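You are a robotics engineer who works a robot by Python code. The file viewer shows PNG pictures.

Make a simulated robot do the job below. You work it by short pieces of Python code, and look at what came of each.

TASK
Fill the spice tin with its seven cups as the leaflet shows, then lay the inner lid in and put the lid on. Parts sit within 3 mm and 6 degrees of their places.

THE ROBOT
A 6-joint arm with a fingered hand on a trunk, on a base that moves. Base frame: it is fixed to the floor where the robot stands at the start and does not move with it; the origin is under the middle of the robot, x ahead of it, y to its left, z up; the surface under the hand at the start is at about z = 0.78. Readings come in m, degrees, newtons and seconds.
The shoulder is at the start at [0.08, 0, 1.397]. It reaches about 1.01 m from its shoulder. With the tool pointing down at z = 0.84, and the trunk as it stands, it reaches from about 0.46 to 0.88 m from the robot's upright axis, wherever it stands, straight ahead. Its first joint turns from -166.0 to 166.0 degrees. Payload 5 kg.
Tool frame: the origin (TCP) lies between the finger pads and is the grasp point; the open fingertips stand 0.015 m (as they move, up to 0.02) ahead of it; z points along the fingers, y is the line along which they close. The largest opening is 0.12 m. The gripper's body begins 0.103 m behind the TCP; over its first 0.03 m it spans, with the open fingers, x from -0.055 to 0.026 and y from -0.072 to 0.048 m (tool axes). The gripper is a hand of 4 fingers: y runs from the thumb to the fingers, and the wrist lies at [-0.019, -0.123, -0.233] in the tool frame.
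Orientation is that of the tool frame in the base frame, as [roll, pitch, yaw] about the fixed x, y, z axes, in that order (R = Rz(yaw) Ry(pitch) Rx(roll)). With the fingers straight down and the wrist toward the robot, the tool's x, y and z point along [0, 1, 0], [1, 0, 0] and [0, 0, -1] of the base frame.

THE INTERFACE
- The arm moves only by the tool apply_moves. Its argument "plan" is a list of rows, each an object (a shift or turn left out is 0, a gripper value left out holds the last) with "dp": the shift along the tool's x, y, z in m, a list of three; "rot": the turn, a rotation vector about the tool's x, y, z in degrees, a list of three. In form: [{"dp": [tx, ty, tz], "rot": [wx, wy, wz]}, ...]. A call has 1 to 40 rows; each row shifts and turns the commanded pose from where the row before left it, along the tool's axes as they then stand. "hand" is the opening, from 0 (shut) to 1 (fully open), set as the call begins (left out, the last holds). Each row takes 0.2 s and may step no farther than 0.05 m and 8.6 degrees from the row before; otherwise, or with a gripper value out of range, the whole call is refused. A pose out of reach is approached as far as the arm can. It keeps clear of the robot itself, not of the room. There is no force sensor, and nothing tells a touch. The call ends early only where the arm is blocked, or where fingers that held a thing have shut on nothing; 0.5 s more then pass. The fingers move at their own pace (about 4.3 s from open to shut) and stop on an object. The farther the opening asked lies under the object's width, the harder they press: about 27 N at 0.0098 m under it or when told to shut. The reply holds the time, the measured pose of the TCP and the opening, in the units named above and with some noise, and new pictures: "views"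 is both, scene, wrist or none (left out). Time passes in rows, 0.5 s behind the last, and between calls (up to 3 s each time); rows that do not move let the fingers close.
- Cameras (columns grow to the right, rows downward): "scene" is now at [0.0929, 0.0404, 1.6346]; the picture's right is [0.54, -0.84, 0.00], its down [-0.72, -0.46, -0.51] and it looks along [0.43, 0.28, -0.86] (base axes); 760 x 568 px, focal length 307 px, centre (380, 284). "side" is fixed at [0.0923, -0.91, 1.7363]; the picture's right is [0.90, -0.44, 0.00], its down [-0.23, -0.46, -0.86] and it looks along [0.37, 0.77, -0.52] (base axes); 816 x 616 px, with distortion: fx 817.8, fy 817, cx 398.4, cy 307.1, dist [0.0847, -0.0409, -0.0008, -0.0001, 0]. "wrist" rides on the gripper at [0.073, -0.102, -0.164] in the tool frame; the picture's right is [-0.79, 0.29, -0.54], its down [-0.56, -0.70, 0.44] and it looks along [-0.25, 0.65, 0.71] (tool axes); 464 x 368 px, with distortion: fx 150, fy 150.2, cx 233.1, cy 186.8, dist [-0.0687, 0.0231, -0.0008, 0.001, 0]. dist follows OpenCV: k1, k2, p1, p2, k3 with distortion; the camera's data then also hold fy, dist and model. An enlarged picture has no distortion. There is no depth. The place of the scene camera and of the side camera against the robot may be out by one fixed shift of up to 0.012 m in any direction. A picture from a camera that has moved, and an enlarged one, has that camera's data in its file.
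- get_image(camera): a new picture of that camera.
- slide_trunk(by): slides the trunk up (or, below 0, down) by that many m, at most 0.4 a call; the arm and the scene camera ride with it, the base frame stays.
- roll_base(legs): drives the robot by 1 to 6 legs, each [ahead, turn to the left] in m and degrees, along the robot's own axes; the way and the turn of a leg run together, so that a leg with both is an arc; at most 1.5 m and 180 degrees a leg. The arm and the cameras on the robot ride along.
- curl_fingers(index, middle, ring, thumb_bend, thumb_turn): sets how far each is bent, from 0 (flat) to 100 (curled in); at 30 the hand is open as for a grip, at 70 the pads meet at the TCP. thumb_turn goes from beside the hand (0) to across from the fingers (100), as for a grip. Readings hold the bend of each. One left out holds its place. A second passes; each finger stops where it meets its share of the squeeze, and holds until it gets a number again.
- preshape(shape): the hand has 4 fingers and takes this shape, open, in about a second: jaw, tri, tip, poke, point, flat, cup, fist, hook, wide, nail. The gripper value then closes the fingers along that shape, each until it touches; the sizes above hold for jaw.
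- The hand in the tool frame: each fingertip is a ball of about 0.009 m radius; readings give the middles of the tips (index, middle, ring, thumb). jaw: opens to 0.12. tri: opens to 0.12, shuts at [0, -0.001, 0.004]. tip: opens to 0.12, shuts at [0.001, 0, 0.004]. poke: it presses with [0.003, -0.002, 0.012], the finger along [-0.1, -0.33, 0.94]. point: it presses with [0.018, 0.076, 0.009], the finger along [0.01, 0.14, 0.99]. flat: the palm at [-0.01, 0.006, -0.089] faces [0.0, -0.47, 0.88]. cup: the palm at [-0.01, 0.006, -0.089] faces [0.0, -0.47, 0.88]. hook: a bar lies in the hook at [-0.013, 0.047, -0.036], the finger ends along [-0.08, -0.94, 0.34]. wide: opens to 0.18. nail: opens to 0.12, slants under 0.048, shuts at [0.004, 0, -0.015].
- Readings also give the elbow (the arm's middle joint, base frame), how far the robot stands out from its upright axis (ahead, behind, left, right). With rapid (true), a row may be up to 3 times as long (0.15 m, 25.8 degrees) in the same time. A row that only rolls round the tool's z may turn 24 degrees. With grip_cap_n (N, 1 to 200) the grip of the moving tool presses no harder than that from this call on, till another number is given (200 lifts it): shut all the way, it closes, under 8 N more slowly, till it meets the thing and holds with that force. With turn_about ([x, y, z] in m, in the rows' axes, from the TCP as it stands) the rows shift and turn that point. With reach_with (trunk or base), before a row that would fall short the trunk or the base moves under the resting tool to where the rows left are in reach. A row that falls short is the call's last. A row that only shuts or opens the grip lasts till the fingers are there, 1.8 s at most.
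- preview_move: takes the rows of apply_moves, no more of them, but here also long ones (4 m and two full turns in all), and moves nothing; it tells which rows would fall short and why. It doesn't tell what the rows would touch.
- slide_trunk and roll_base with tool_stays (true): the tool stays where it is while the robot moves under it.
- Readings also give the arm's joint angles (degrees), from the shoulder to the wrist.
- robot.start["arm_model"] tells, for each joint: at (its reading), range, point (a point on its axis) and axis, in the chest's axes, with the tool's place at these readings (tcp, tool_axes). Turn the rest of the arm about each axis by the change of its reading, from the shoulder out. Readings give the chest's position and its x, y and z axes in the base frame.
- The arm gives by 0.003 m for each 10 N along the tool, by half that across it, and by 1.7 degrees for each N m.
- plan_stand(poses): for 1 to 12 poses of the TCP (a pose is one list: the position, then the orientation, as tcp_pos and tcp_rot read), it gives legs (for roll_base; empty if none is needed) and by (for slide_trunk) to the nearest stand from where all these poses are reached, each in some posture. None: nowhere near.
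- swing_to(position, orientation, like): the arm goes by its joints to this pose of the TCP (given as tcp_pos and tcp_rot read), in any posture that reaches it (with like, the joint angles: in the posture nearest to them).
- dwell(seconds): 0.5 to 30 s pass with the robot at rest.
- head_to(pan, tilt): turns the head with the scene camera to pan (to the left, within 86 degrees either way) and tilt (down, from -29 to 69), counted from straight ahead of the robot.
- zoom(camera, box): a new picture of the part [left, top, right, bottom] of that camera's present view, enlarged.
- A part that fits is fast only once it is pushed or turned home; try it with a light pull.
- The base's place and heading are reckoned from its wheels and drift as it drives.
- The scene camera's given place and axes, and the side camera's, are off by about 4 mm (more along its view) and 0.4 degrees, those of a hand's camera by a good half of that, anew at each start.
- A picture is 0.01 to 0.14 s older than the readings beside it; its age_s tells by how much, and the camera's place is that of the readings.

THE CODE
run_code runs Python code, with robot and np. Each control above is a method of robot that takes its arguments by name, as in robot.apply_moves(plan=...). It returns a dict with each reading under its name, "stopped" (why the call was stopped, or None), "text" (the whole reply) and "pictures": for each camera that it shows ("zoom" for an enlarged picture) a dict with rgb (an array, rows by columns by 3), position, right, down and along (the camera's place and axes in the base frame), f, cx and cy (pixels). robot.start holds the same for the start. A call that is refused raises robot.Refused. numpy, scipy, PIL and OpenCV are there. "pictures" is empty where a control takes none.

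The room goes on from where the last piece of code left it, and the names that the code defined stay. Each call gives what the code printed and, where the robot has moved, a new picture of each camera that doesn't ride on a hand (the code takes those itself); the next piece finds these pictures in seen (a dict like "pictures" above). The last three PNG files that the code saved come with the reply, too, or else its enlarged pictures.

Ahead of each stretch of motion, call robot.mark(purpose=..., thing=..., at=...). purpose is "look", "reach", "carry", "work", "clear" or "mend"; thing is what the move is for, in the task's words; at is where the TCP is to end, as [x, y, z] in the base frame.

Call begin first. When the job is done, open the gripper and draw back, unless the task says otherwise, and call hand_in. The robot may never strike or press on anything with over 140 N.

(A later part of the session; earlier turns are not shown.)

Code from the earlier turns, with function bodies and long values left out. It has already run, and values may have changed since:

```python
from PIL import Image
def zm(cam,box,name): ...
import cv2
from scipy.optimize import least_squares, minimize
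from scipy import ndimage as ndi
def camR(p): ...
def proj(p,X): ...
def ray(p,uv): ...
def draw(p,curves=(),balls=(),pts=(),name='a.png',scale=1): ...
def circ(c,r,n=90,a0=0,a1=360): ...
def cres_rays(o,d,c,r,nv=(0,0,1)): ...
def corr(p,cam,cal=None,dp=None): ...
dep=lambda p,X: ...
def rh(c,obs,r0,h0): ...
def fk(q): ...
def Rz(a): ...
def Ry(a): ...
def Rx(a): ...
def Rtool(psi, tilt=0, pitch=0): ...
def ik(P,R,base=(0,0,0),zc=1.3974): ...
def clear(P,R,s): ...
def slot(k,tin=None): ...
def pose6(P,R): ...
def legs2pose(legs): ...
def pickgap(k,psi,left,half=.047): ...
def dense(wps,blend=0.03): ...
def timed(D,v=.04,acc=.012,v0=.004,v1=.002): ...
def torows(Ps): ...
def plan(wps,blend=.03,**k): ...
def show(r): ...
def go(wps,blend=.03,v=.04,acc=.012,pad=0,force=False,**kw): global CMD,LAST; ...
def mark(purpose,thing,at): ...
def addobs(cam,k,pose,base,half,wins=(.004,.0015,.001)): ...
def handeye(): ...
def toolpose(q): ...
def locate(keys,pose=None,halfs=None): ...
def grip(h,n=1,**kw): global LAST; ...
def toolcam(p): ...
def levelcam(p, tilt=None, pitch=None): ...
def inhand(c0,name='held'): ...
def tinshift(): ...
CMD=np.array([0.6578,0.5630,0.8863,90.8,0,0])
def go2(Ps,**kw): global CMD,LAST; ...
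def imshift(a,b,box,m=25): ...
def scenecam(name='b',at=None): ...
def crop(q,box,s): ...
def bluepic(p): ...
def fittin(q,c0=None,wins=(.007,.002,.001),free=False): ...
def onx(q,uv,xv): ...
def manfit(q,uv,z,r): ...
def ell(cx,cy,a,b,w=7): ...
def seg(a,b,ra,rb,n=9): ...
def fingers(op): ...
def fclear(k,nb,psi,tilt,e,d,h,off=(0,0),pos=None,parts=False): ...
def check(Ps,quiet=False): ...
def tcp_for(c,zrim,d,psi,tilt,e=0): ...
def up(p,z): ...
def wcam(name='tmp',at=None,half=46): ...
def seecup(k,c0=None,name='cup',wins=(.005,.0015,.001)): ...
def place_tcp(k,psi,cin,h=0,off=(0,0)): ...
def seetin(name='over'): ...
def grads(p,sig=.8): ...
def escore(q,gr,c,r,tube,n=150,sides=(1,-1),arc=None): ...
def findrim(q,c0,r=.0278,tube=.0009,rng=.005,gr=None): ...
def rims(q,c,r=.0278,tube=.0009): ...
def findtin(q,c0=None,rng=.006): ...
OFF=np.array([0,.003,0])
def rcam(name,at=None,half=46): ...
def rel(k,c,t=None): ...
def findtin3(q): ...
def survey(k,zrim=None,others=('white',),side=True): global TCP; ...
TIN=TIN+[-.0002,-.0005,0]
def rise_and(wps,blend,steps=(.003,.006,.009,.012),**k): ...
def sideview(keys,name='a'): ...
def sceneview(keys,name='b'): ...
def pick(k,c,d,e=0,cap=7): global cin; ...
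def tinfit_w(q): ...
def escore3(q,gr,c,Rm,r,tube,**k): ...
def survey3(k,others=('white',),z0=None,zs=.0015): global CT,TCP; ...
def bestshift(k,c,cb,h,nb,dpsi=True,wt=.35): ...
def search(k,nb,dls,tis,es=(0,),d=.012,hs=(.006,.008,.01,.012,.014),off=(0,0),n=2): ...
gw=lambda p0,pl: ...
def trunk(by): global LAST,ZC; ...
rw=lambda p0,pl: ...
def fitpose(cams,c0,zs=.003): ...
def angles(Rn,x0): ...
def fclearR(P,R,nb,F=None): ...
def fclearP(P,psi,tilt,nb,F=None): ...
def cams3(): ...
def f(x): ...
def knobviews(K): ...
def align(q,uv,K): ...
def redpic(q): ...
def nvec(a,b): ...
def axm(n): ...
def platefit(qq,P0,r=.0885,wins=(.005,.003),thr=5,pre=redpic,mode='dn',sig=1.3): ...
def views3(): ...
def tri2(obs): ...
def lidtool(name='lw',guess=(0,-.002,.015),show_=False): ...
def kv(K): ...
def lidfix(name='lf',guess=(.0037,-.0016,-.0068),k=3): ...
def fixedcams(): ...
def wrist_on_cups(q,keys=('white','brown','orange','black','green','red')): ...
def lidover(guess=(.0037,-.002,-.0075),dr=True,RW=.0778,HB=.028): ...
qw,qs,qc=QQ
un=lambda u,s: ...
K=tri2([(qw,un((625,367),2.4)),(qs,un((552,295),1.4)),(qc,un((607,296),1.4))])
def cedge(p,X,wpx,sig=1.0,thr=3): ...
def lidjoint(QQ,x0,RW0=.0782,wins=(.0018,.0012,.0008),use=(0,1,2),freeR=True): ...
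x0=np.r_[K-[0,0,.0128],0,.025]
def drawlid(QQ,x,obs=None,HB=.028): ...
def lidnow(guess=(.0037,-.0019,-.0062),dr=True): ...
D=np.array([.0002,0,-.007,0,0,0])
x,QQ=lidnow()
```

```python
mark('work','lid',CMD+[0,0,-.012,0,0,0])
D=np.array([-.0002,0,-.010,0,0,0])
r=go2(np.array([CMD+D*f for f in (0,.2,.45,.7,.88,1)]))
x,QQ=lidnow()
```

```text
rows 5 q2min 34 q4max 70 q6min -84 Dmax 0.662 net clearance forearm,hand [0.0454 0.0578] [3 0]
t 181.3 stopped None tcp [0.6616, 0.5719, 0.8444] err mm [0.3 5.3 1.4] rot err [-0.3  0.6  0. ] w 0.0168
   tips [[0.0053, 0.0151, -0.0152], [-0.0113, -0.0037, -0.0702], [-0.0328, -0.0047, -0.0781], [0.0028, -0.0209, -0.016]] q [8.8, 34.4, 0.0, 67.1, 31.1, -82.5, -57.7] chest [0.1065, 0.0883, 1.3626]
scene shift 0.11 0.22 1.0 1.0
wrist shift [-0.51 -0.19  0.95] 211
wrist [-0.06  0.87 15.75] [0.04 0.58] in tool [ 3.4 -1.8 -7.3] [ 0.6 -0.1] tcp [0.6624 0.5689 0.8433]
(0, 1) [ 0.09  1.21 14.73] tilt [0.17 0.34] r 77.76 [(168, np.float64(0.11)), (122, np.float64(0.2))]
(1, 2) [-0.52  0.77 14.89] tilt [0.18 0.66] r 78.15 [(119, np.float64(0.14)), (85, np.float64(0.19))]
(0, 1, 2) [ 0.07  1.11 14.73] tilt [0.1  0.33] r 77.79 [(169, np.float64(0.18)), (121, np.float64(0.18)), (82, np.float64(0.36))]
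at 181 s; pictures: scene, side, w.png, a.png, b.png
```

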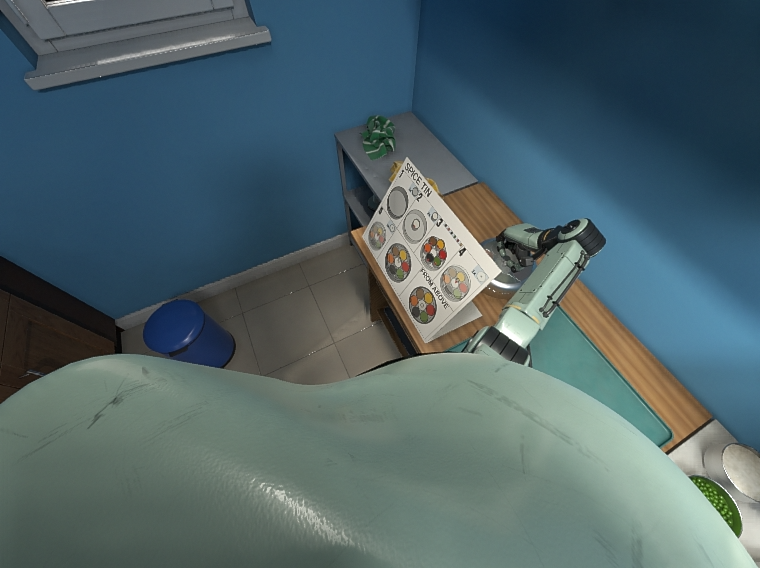

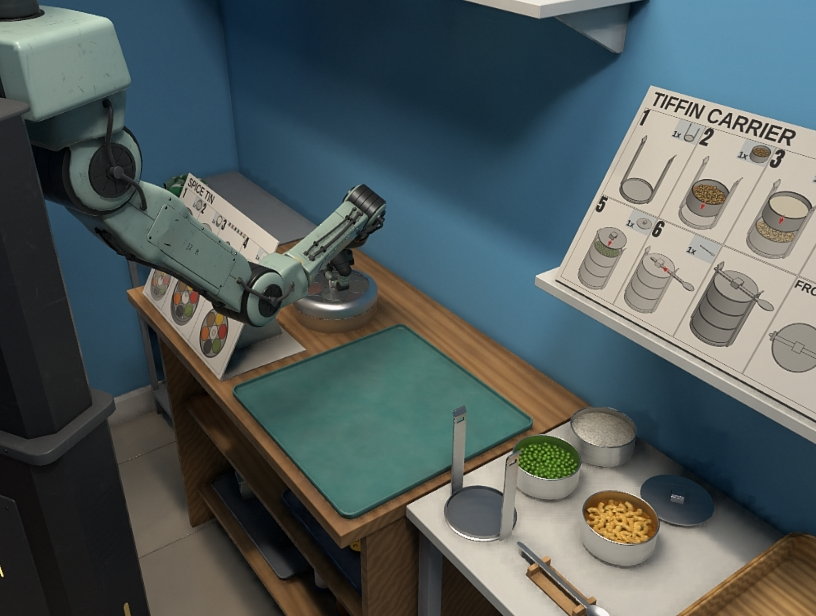

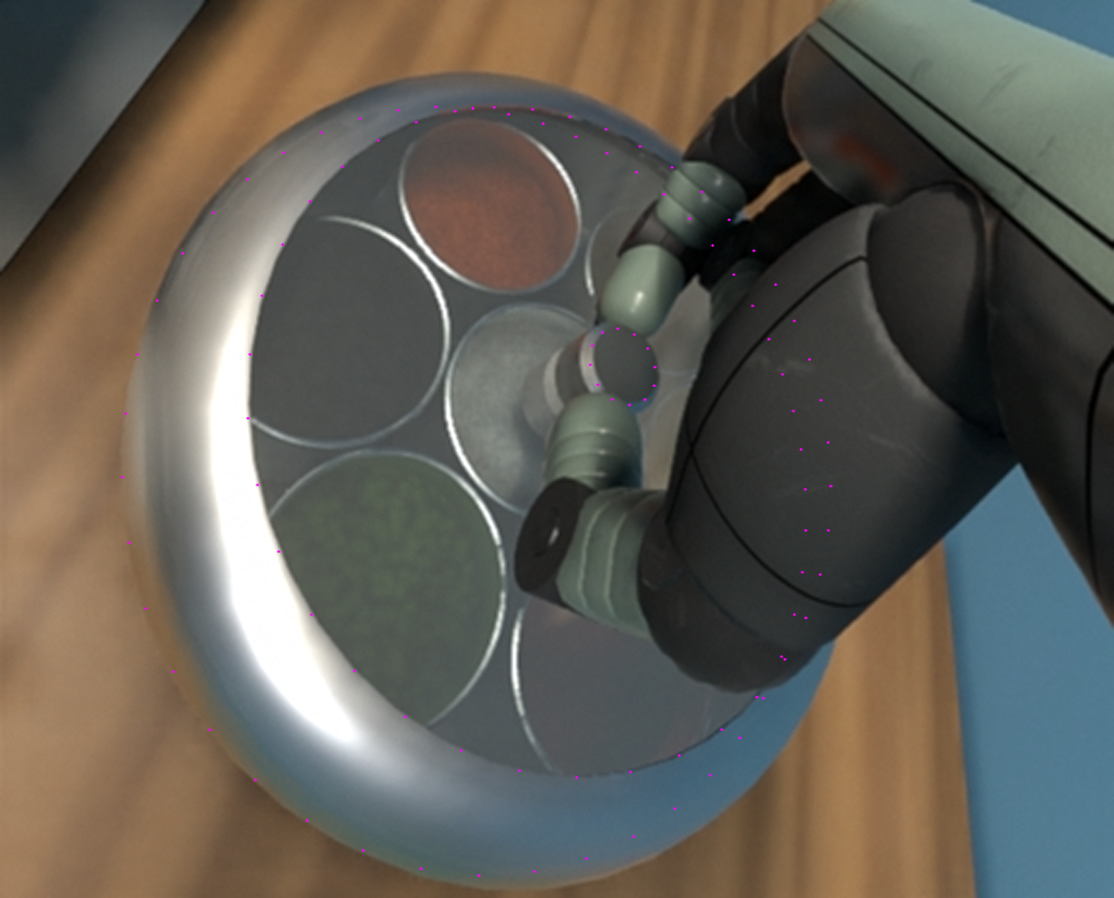

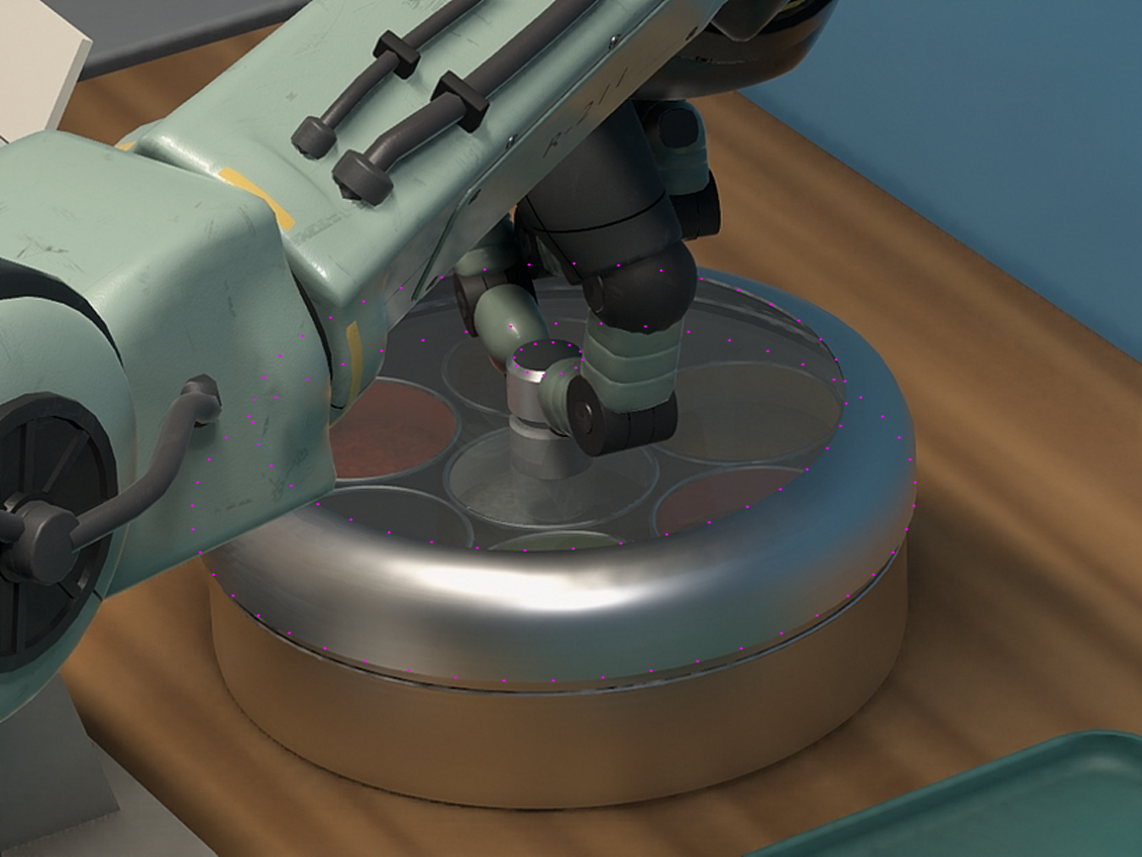

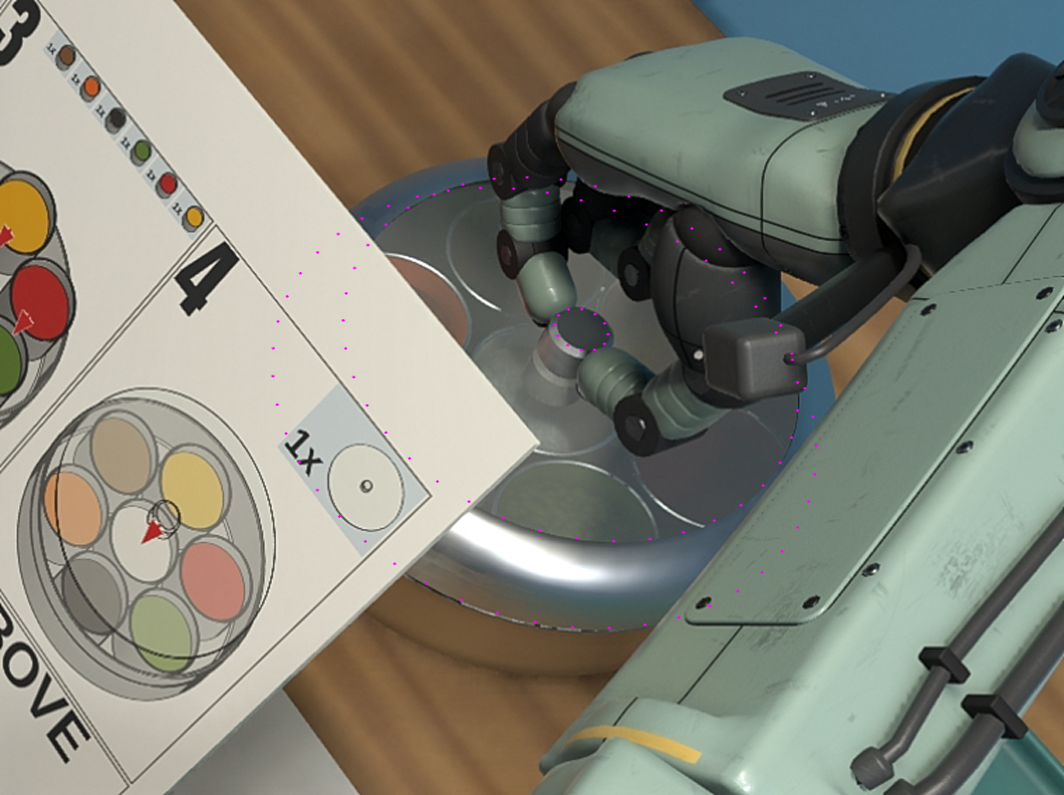

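```python
QA=QQ; ZSEAT=CMD[2]+.002
D=np.array([0,0,-.007,0,0,0])
r=go2(np.array([CMD+D*f for f in (0,.3,.6,.85,1)]))
x,QQ=lidnow(guess=(.0035,-.0019,-.0085),dr=False)
def cmpside(A,B,name='cmp.png'):
    for nm,box in (('knob',(360,238,388,300)),('lid right edge',(600,215,665,330)),('lid window near edge',(330,380,480,402)),('tin foot',(250,545,560,590)),('tin foot right',(580,440,670,550)),('orange cup',(255,262,335,345))):
        print('  ',nm,imshift(A,B,box,m=14))
    f=lambda q:cv2.resize(np.ascontiguousarray(q['rgb'][180:600,130:690]).astype(np.uint8),None,fx=1.4,fy=1.4,interpolation=cv2.INTER_CUBIC)
    Image.fromarray(np.hstack([f(A),f(B)])).save(name)
cmpside(QA[1],QQ[1])
```

```text
rows 4 q2min 33 q4max 68 q6min -82 Dmax 0.665 net clearance forearm,hand [0.0454 0.0602] [0 0]
t 182.3 stopped None tcp [0.6626, 0.5722, 0.8419] err mm [1.3 5.6 5.9] rot err [-0.1  0.4  0.1] w 0.0181
   tips [[0.0052, 0.0155, -0.0165], [-0.0113, -0.0037, -0.0702], [-0.0328, -0.0047, -0.0781], [0.0032, -0.0204, -0.017]] q [8.8, 34.5, 0.0, 66.5, 31.4, -81.9, -58.1] chest [0.1057, 0.0874, 1.3624]
scene shift 1.0 -0.67 1.0 1.0
wrist shift [-1.36 -0.48  0.46] 203
wrist [-0.08  0.78 15.55] [0.22 0.65] in tool [ 3.6 -2.  -8.4] [0.21 0.28] tcp [0.6625 0.569  0.842 ]
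(0, 1) [ 0.06  1.09 14.68] tilt [0.22 0.4 ] r 77.74 [(168, np.float64(0.12)), (119, np.float64(0.2))]
(1, 2) [-0.57  0.5  14.82] tilt [0.03 0.7 ] r 78.05 [(110, np.float64(0.12)), (87, np.float64(0.1))]
(0, 1, 2) [ 0.    0.98 14.6 ] tilt [0.09 0.44] r 77.78 [(168, np.float64(0.19)), (117, np.float64(0.13)), (80, np.float64(0.38))]
   knob (np.float64(0.44), np.float64(0.22), 0.99)
   lid right edge (np.float64(0.11), np.float64(0.22), 0.99)
   lid window near edge (np.float64(0.11), np.float64(0.11), 1.0)
   tin foot (np.float64(0.11), np.float64(0.0), 0.99)
   tin foot right (np.float64(0.11), np.float64(0.0), 0.99)
   orange cup (np.float64(0.22), np.float64(0.11), 0.98)
at 182 s; pictures: scene, side, b.png, w.png, cmp.png
```

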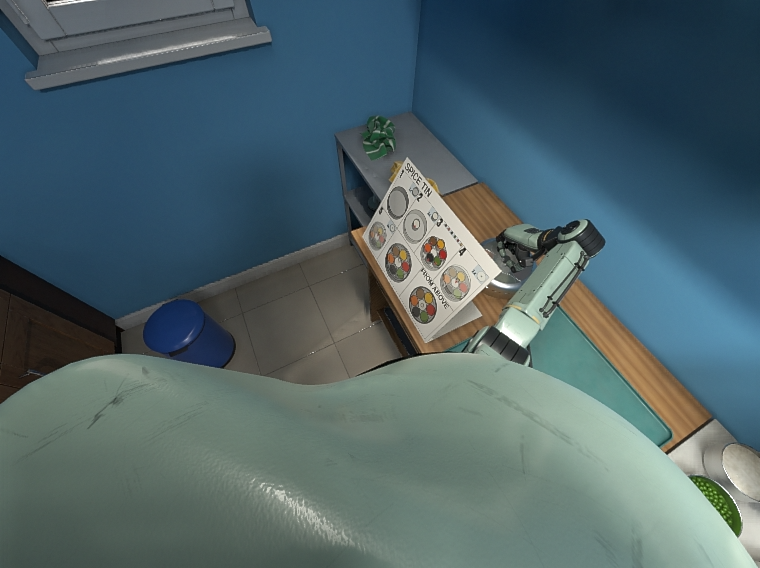

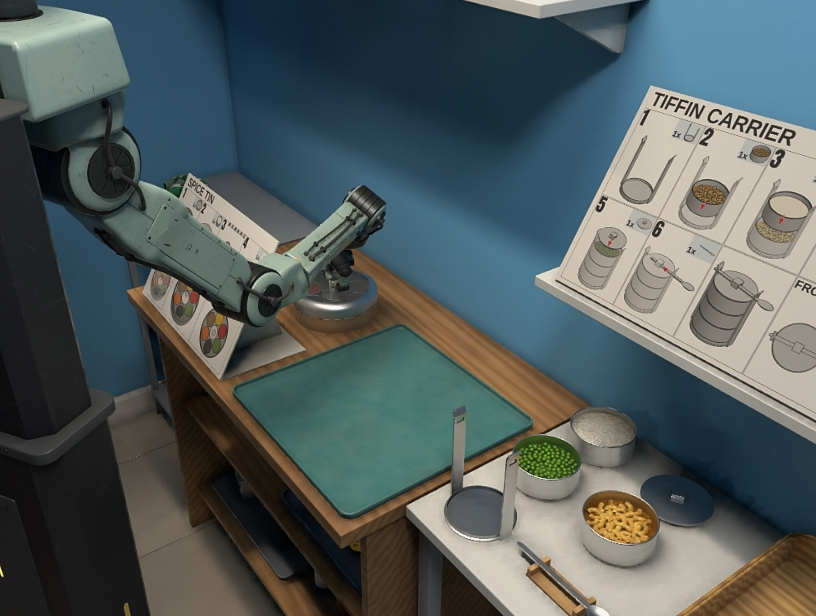

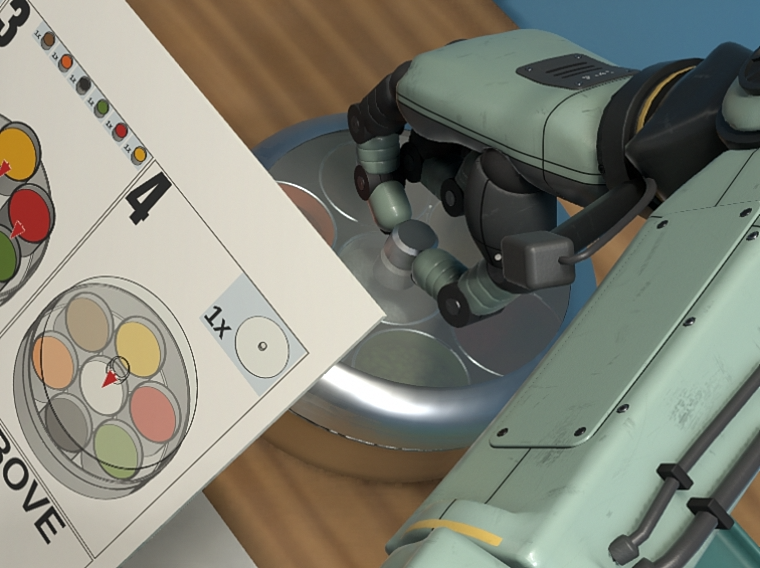

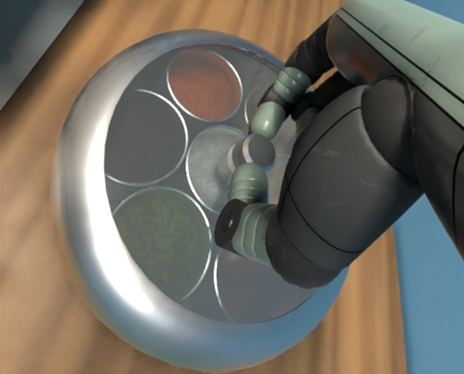

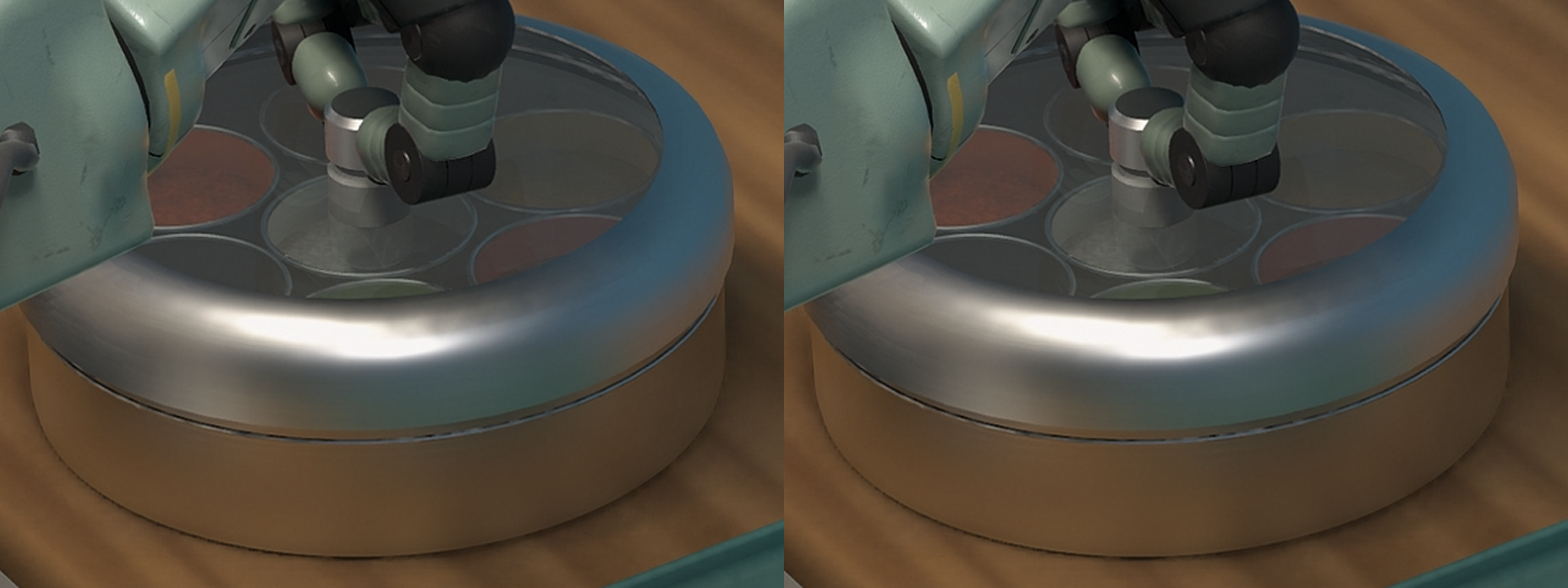

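```python
D=np.array([0,0,-.006,0,0,0])
r=go2(np.array([CMD+D*f for f in (0,.35,.7,1)]))
x,QQ=lidnow(guess=(.0035,-.0019,-.0095),dr=False)
cmpside(QA[1],QQ[1])
```

```text
rows 3 q2min 33 q4max 67 q6min -81 Dmax 0.668 net clearance forearm,hand [0.0455 0.0627] [0 0]
t 183.3 stopped None tcp [0.6618, 0.5713, 0.8412] err mm [ 0.5  4.7 11.2] rot err [0.3 0.2 0.2] w 0.0191
   tips [[0.0046, 0.0161, -0.0153], [-0.0113, -0.0037, -0.0702], [-0.0328, -0.0047, -0.0781], [0.002, -0.0203, -0.0165]] q [8.9, 34.4, 0.0, 66.4, 31.7, -81.5, -58.5] chest [0.1051, 0.0869, 1.3631]
scene shift 1.89 -1.33 0.99 1.0
wrist shift [-0.8   0.76  0.75] 189
wrist [-0.12  0.77 15.59] [0.21 0.52] in tool [ 3.7 -1.7 -9.1] [0.04 0.61] tcp [0.6627 0.5689 0.8413]
(0, 1) [ 0.05  1.12 14.73] tilt [0.26 0.33] r 77.75 [(168, np.float64(0.1)), (121, np.float64(0.21))]
(1, 2) [-0.59  0.31 14.82] tilt [-0.08  0.69] r 77.94 [(115, np.float64(0.09)), (83, np.float64(0.12))]
(0, 1, 2) [-0.03  0.99 14.61] tilt [0.1  0.41] r 77.77 [(166, np.float64(0.19)), (119, np.float64(0.12)), (80, np.float64(0.56))]
   knob (np.float64(0.56), np.float64(0.33), 0.98)
   lid right edge (np.float64(0.22), np.float64(0.22), 0.99)
   lid window near edge (np.float64(0.11), np.float64(0.11), 0.99)
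   tin foot (np.float64(0.11), np.float64(0.0), 0.99)
   tin foot right (np.float64(0.22), np.float64(0.0), 0.99)
   orange cup (np.float64(0.22), np.float64(0.11), 0.96)
at 183 s; pictures: scene, side, b.png, w.png, cmp.png
```

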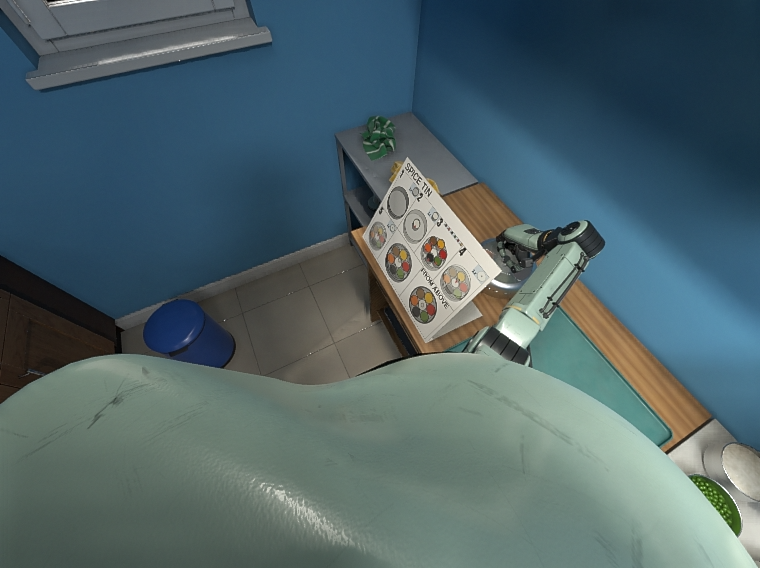

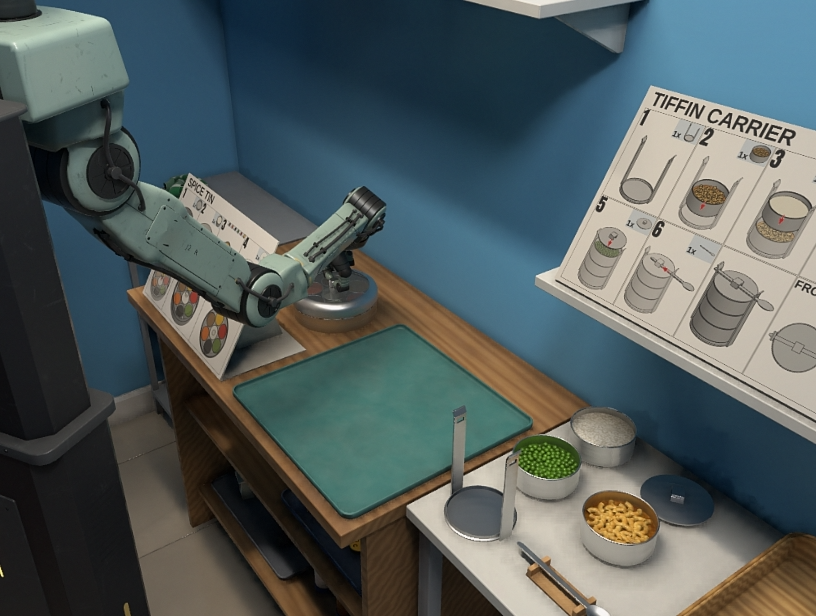

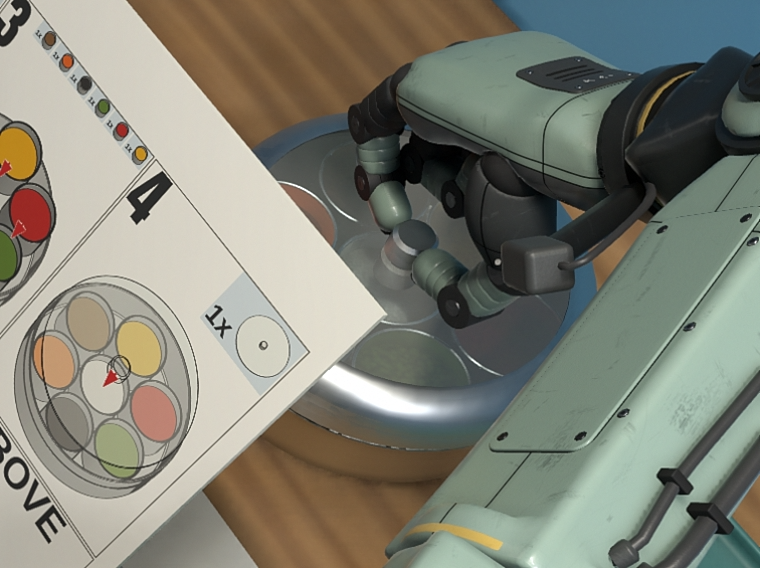

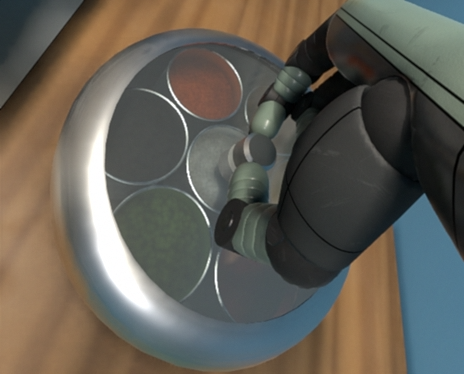

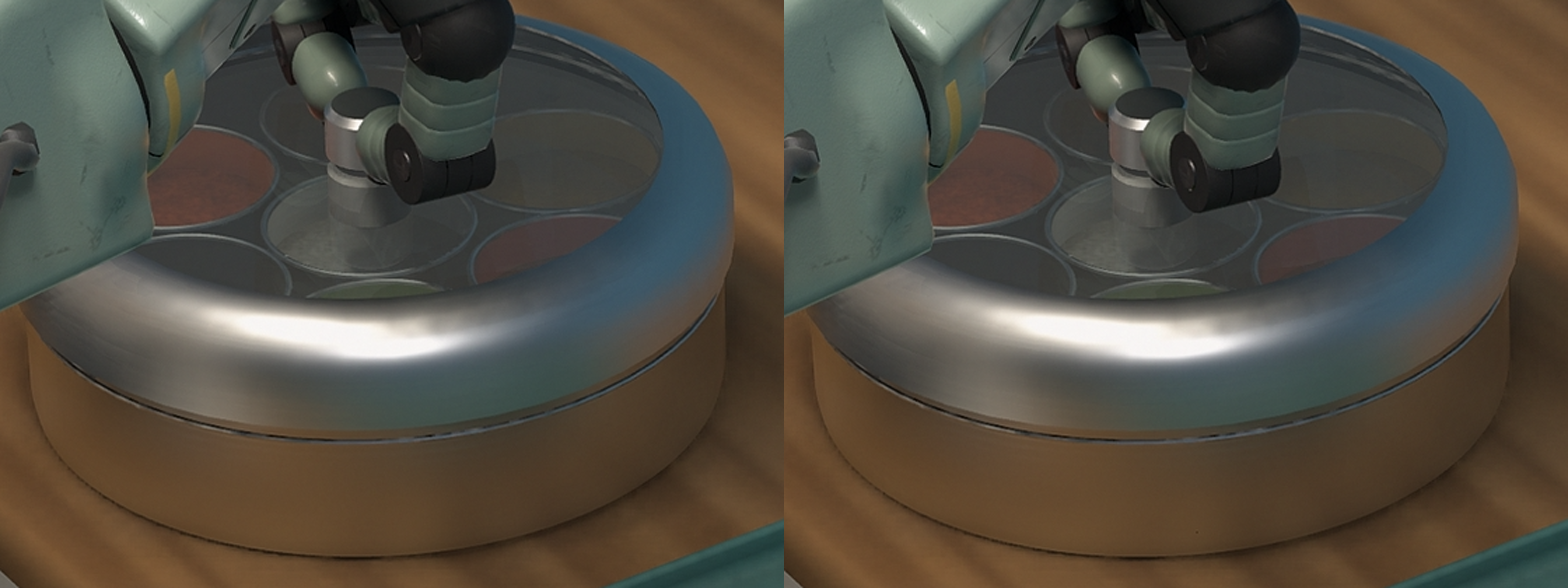

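```python
z0=CMD[2]; print(z0,ZSEAT)
mark('work','lid',up(CMD,ZSEAT+.003))
try:
    r=go2(np.array([up(CMD,z) for z in (z0,z0+.004,z0+.009,z0+.013,ZSEAT+.0007,ZSEAT+.002,ZSEAT+.003)]))
except RuntimeError as e: print(e)
x,QQ=lidnow(guess=(.0035,-.0019,-.006),dr=False)
cmpside(QA[1],QQ[1])
```

```text
0.83 0.845
  rows 6 q2min 33 q4max 69 q6min -83 Dmax 0.668 net clearance forearm,hand [0.0454 0.0588] [5 6]
t 184.9 stopped None tcp [0.6625, 0.5706, 0.8471] err mm [ 1.2  4.  -0.9] rot err [-0.4  0.5  0.2] w 0.0159
   tips [[0.0039, 0.0155, -0.0135], [-0.0113, -0.0037, -0.0702], [-0.0328, -0.0047, -0.0781], [0.0032, -0.0207, -0.0163]] q [8.8, 34.6, 0.0, 67.5, 31.1, -83.0, -57.5] chest [0.1065, 0.0889, 1.3625]
scene shift 0.44 0.67 0.99 1.0
wrist shift [0.3  0.46 0.89] 210
wrist [ 0.88  0.73 18.78] [0.86 2.31] in tool [ 3.4 -1.9 -6.4] [-0.36  1.68] tcp [0.6634 0.5689 0.8473]
(0, 1) [ 1.03  1.06 18.14] tilt [0.82 2.18] r 77.73 [(161, np.float64(0.12)), (118, np.float64(0.2))]
(1, 2) [ 0.41  0.52 18.66] tilt [0.98 2.22] r 78.06 [(117, np.float64(0.19)), (71, np.float64(0.08))]
(0, 1, 2) [ 1.04  1.   18.09] tilt [0.75 2.08] r 77.76 [(160, np.float64(0.13)), (114, np.float64(0.17)), (73, np.float64(0.31))]
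   knob (np.float64(1.56), np.float64(-9.56), 0.96)
   lid right edge (np.float64(3.22), np.float64(-4.67), 0.93)
   lid window near edge (np.float64(-14.33), np.float64(-10.78), 0.72)
   tin foot (np.float64(0.11), np.float64(0.0), 0.99)
   tin foot right (np.float64(0.22), np.float64(-0.11), 0.98)
   orange cup (np.float64(-0.11), np.float64(0.0), 0.95)
at 185 s; pictures: scene, side, b.png, w.png, cmp.png
```

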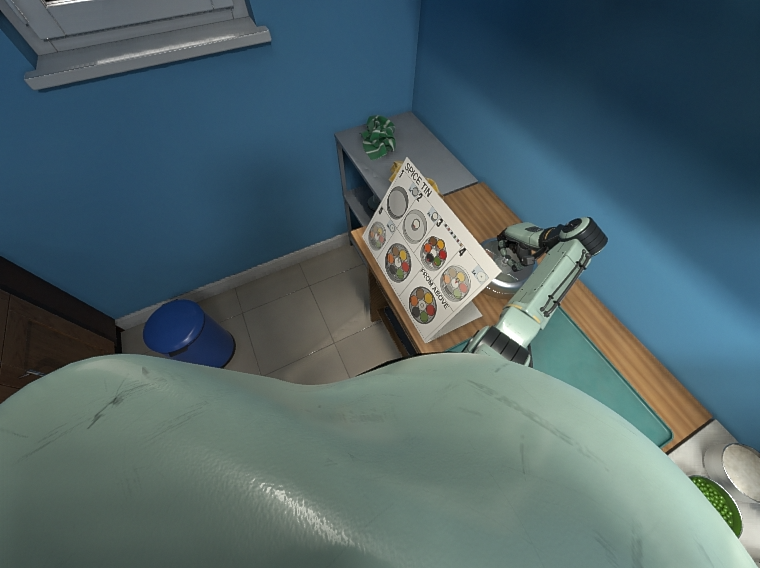

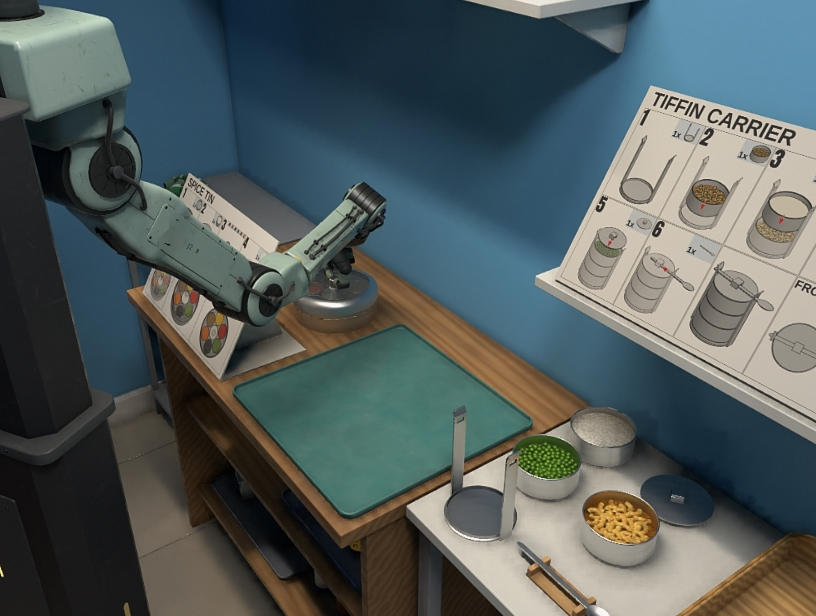

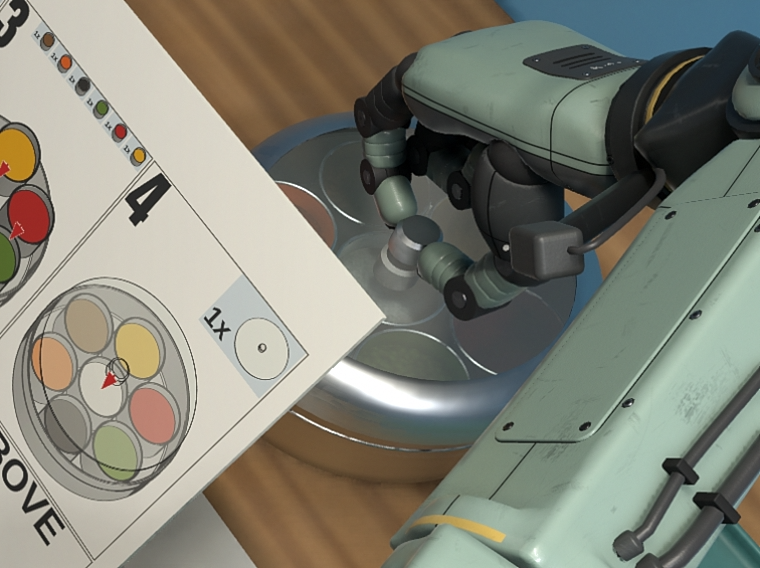

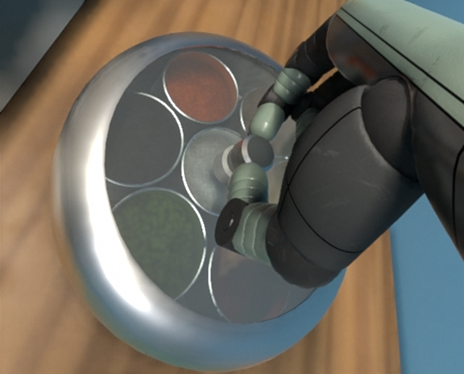

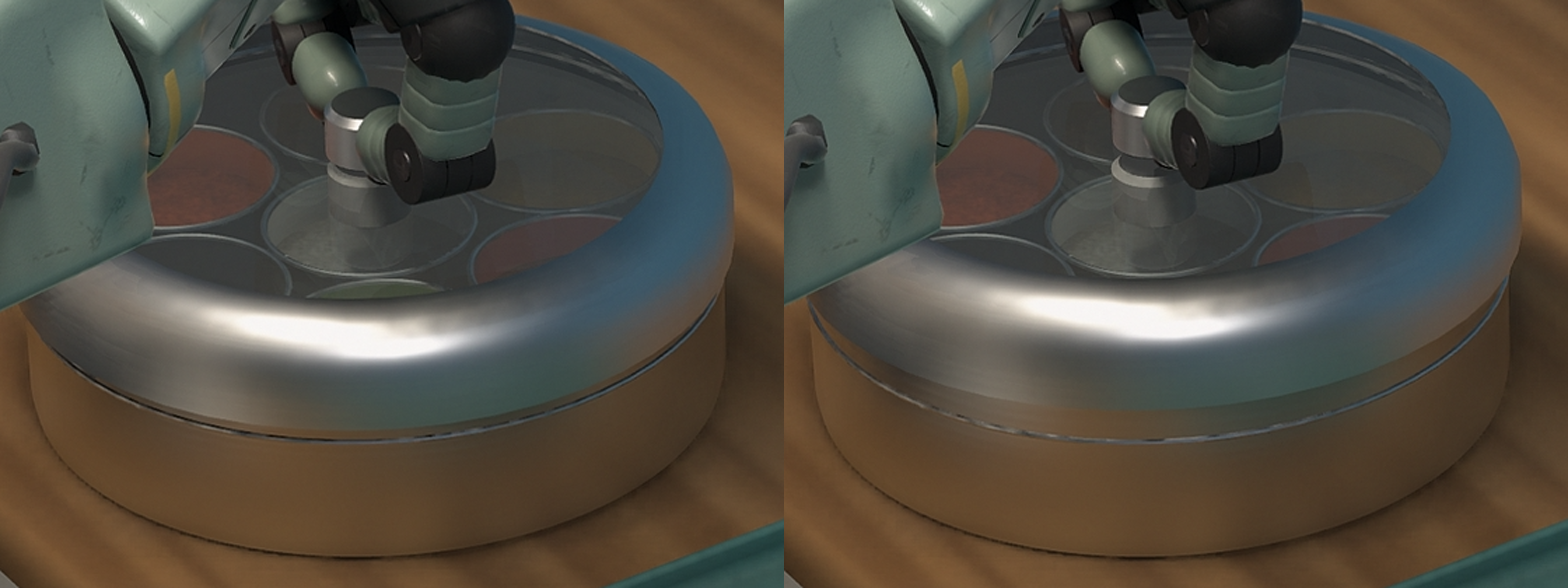

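```python
D=np.array([0,0,.017,0,0,-.6])
mark('work','lid',CMD+D)
r=go2(np.array([CMD+D*f for f in (0,.12,.33,.58,.8,.94,1)]))
x,QQ=lidnow()
cmpside(QA[1],QQ[1],'zz.png'); drawlid(QQ,x)
```

```text
rows 6 q2min 34 q4max 72 q6min -85 Dmax 0.660 net clearance forearm,hand [0.0454 0.0558] [0 6]
t 186.5 stopped None tcp [0.6613, 0.5702, 0.8653] err mm [0.  3.6 0.3] rot err [-0.5  0.4  0. ] w 0.0153
   tips [[0.0038, 0.0145, -0.0144], [-0.0113, -0.0037, -0.0702], [-0.0328, -0.0047, -0.0781], [0.0032, -0.0207, -0.0163]] q [9.0, 34.5, 0.0, 70.3, 31.3, -85.1, -56.3] chest [0.1065, 0.0887, 1.3625]
scene shift 0.11 0.33 1.0 1.0
wrist shift [-1.57 -1.44  0.16] 235
wrist [ 0.89 -0.02 36.68] [-0.43  1.16] in tool [ 3.2 -1.7 -6.8] [0.84 0.86] tcp [0.6632 0.568  0.8647]
(0, 1) [ 0.96  0.23 35.63] tilt [0.31 1.29] r 77.71 [(146, np.float64(0.1)), (121, np.float64(0.1))]
(1, 2) [ 0.95 -1.18 35.92] tilt [-0.   1.5] r 77.17 [(122, np.float64(0.02)), (73, np.float64(0.09))]
(0, 1, 2) [ 0.97  0.03 35.49] tilt [0.2  1.49] r 77.7 [(149, np.float64(0.19)), (120, np.float64(0.07)), (60, np.float64(0.39))]
   knob (np.float64(-13.22), np.float64(-14.33), 0.21)
   lid right edge (np.float64(14.33), np.float64(4.33), 0.47)
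   lid window near edge (np.float64(-14.33), np.float64(14.33), 0.04)
   tin foot (np.float64(0.11), np.float64(0.0), 0.99)
   tin foot right (np.float64(0.11), np.float64(-0.11), 0.96)
   orange cup (np.float64(0.11), np.float64(-0.22), 0.44)
at 187 s; pictures: scene, side, w.png, a.png, b.png
```

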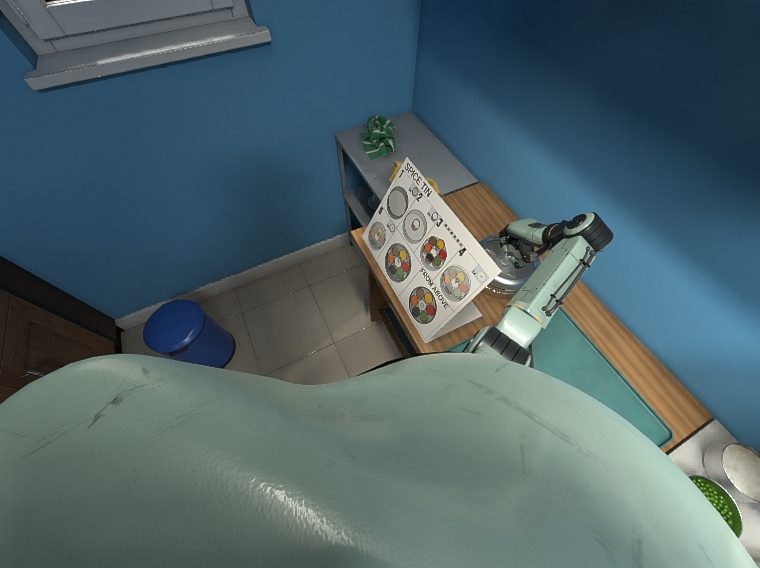

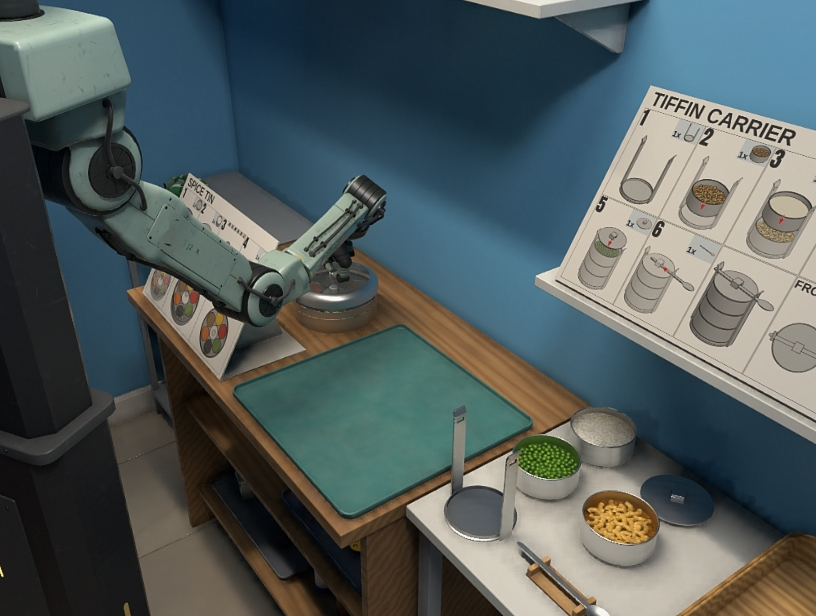

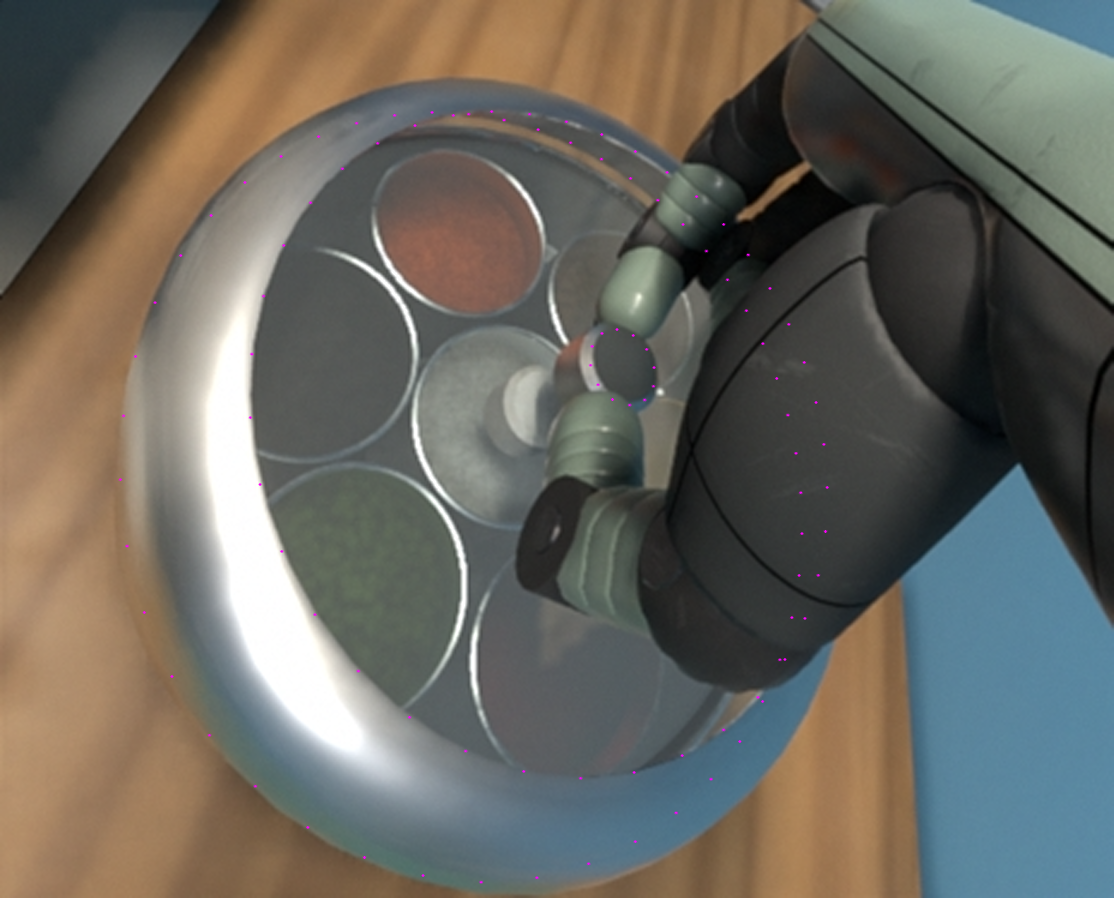

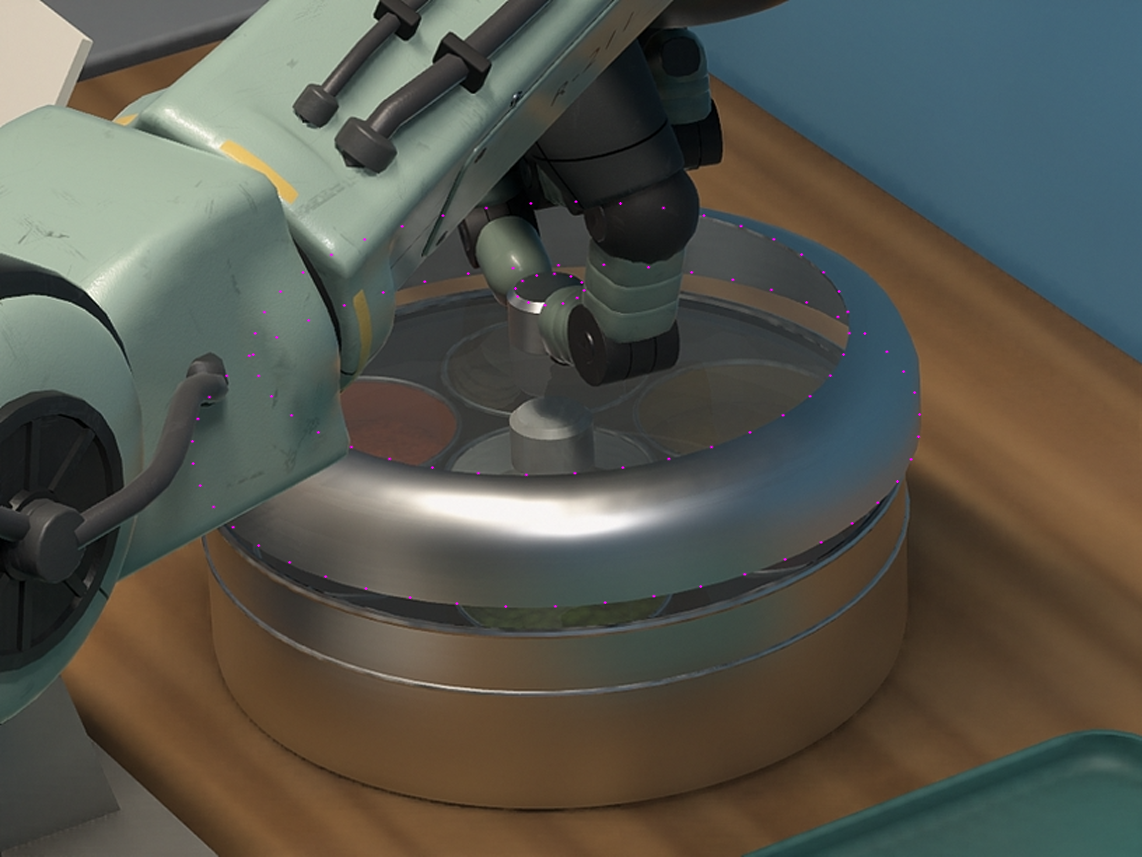

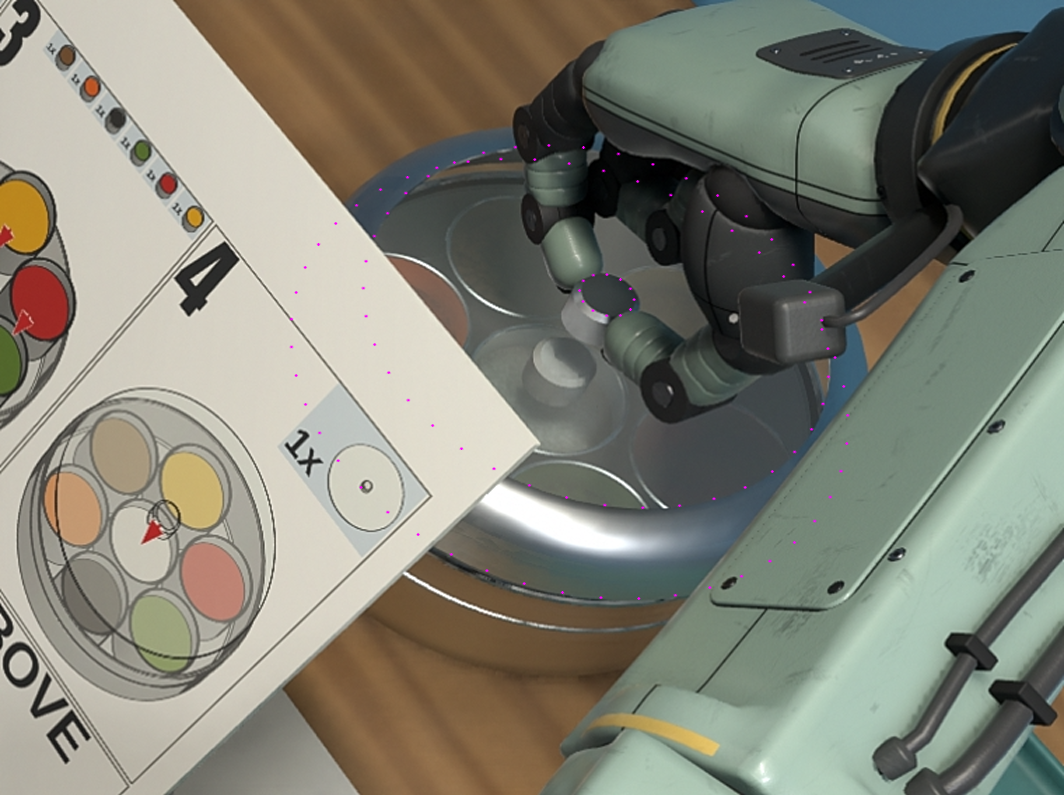

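```python
mark('work','lid',up(CMD,.841))
D=np.array([-.0007,0,-.0042,0,0,-1.0])
r=go2(np.array([CMD+D*f for f in (0,.3,.7,1)]))
x,QQ=lidnow()
```

```text
rows 3 q2min 33 q4max 72 q6min -85 Dmax 0.653 net clearance forearm,hand [0.0474 0.0555] [0 3]
t 187.6 stopped None tcp [0.6608, 0.5708, 0.8602] err mm [ 0.2  4.2 -0.6] rot err [-0.2  0.5  0.2] w 0.0153
   tips [[0.0038, 0.0145, -0.0144], [-0.0113, -0.0037, -0.0702], [-0.0328, -0.0047, -0.0781], [0.0032, -0.0207, -0.0163]] q [9.4, 33.8, 0.0, 70.4, 32.5, -84.0, -57.1] chest [0.1067, 0.0888, 1.3625]
scene shift 0.0 0.56 0.99 1.0
wrist shift [-1.14 -0.81  0.32] 212
wrist [-0.13 -0.02 30.52] [0.5  1.42] in tool [ 3.3 -1.9 -5.6] [-0.08  2.45] tcp [0.6623 0.5683 0.8598]
(0, 1) [ 0.22  0.6  30.02] tilt [-0.12  1.03] r 77.92 [(159, np.float64(0.11)), (119, np.float64(0.12))]
(1, 2) [-0.04 -0.95 30.91] tilt [-0.14  0.86] r 77.5 [(119, np.float64(0.12)), (81, np.float64(0.09))]
(0, 1, 2) [ 0.15  0.18 30.22] tilt [-0.11  0.94] r 77.74 [(160, np.float64(0.18)), (118, np.float64(0.09)), (75, np.float64(0.5))]
at 188 s; pictures: scene, side, w.png, a.png, b.png
```

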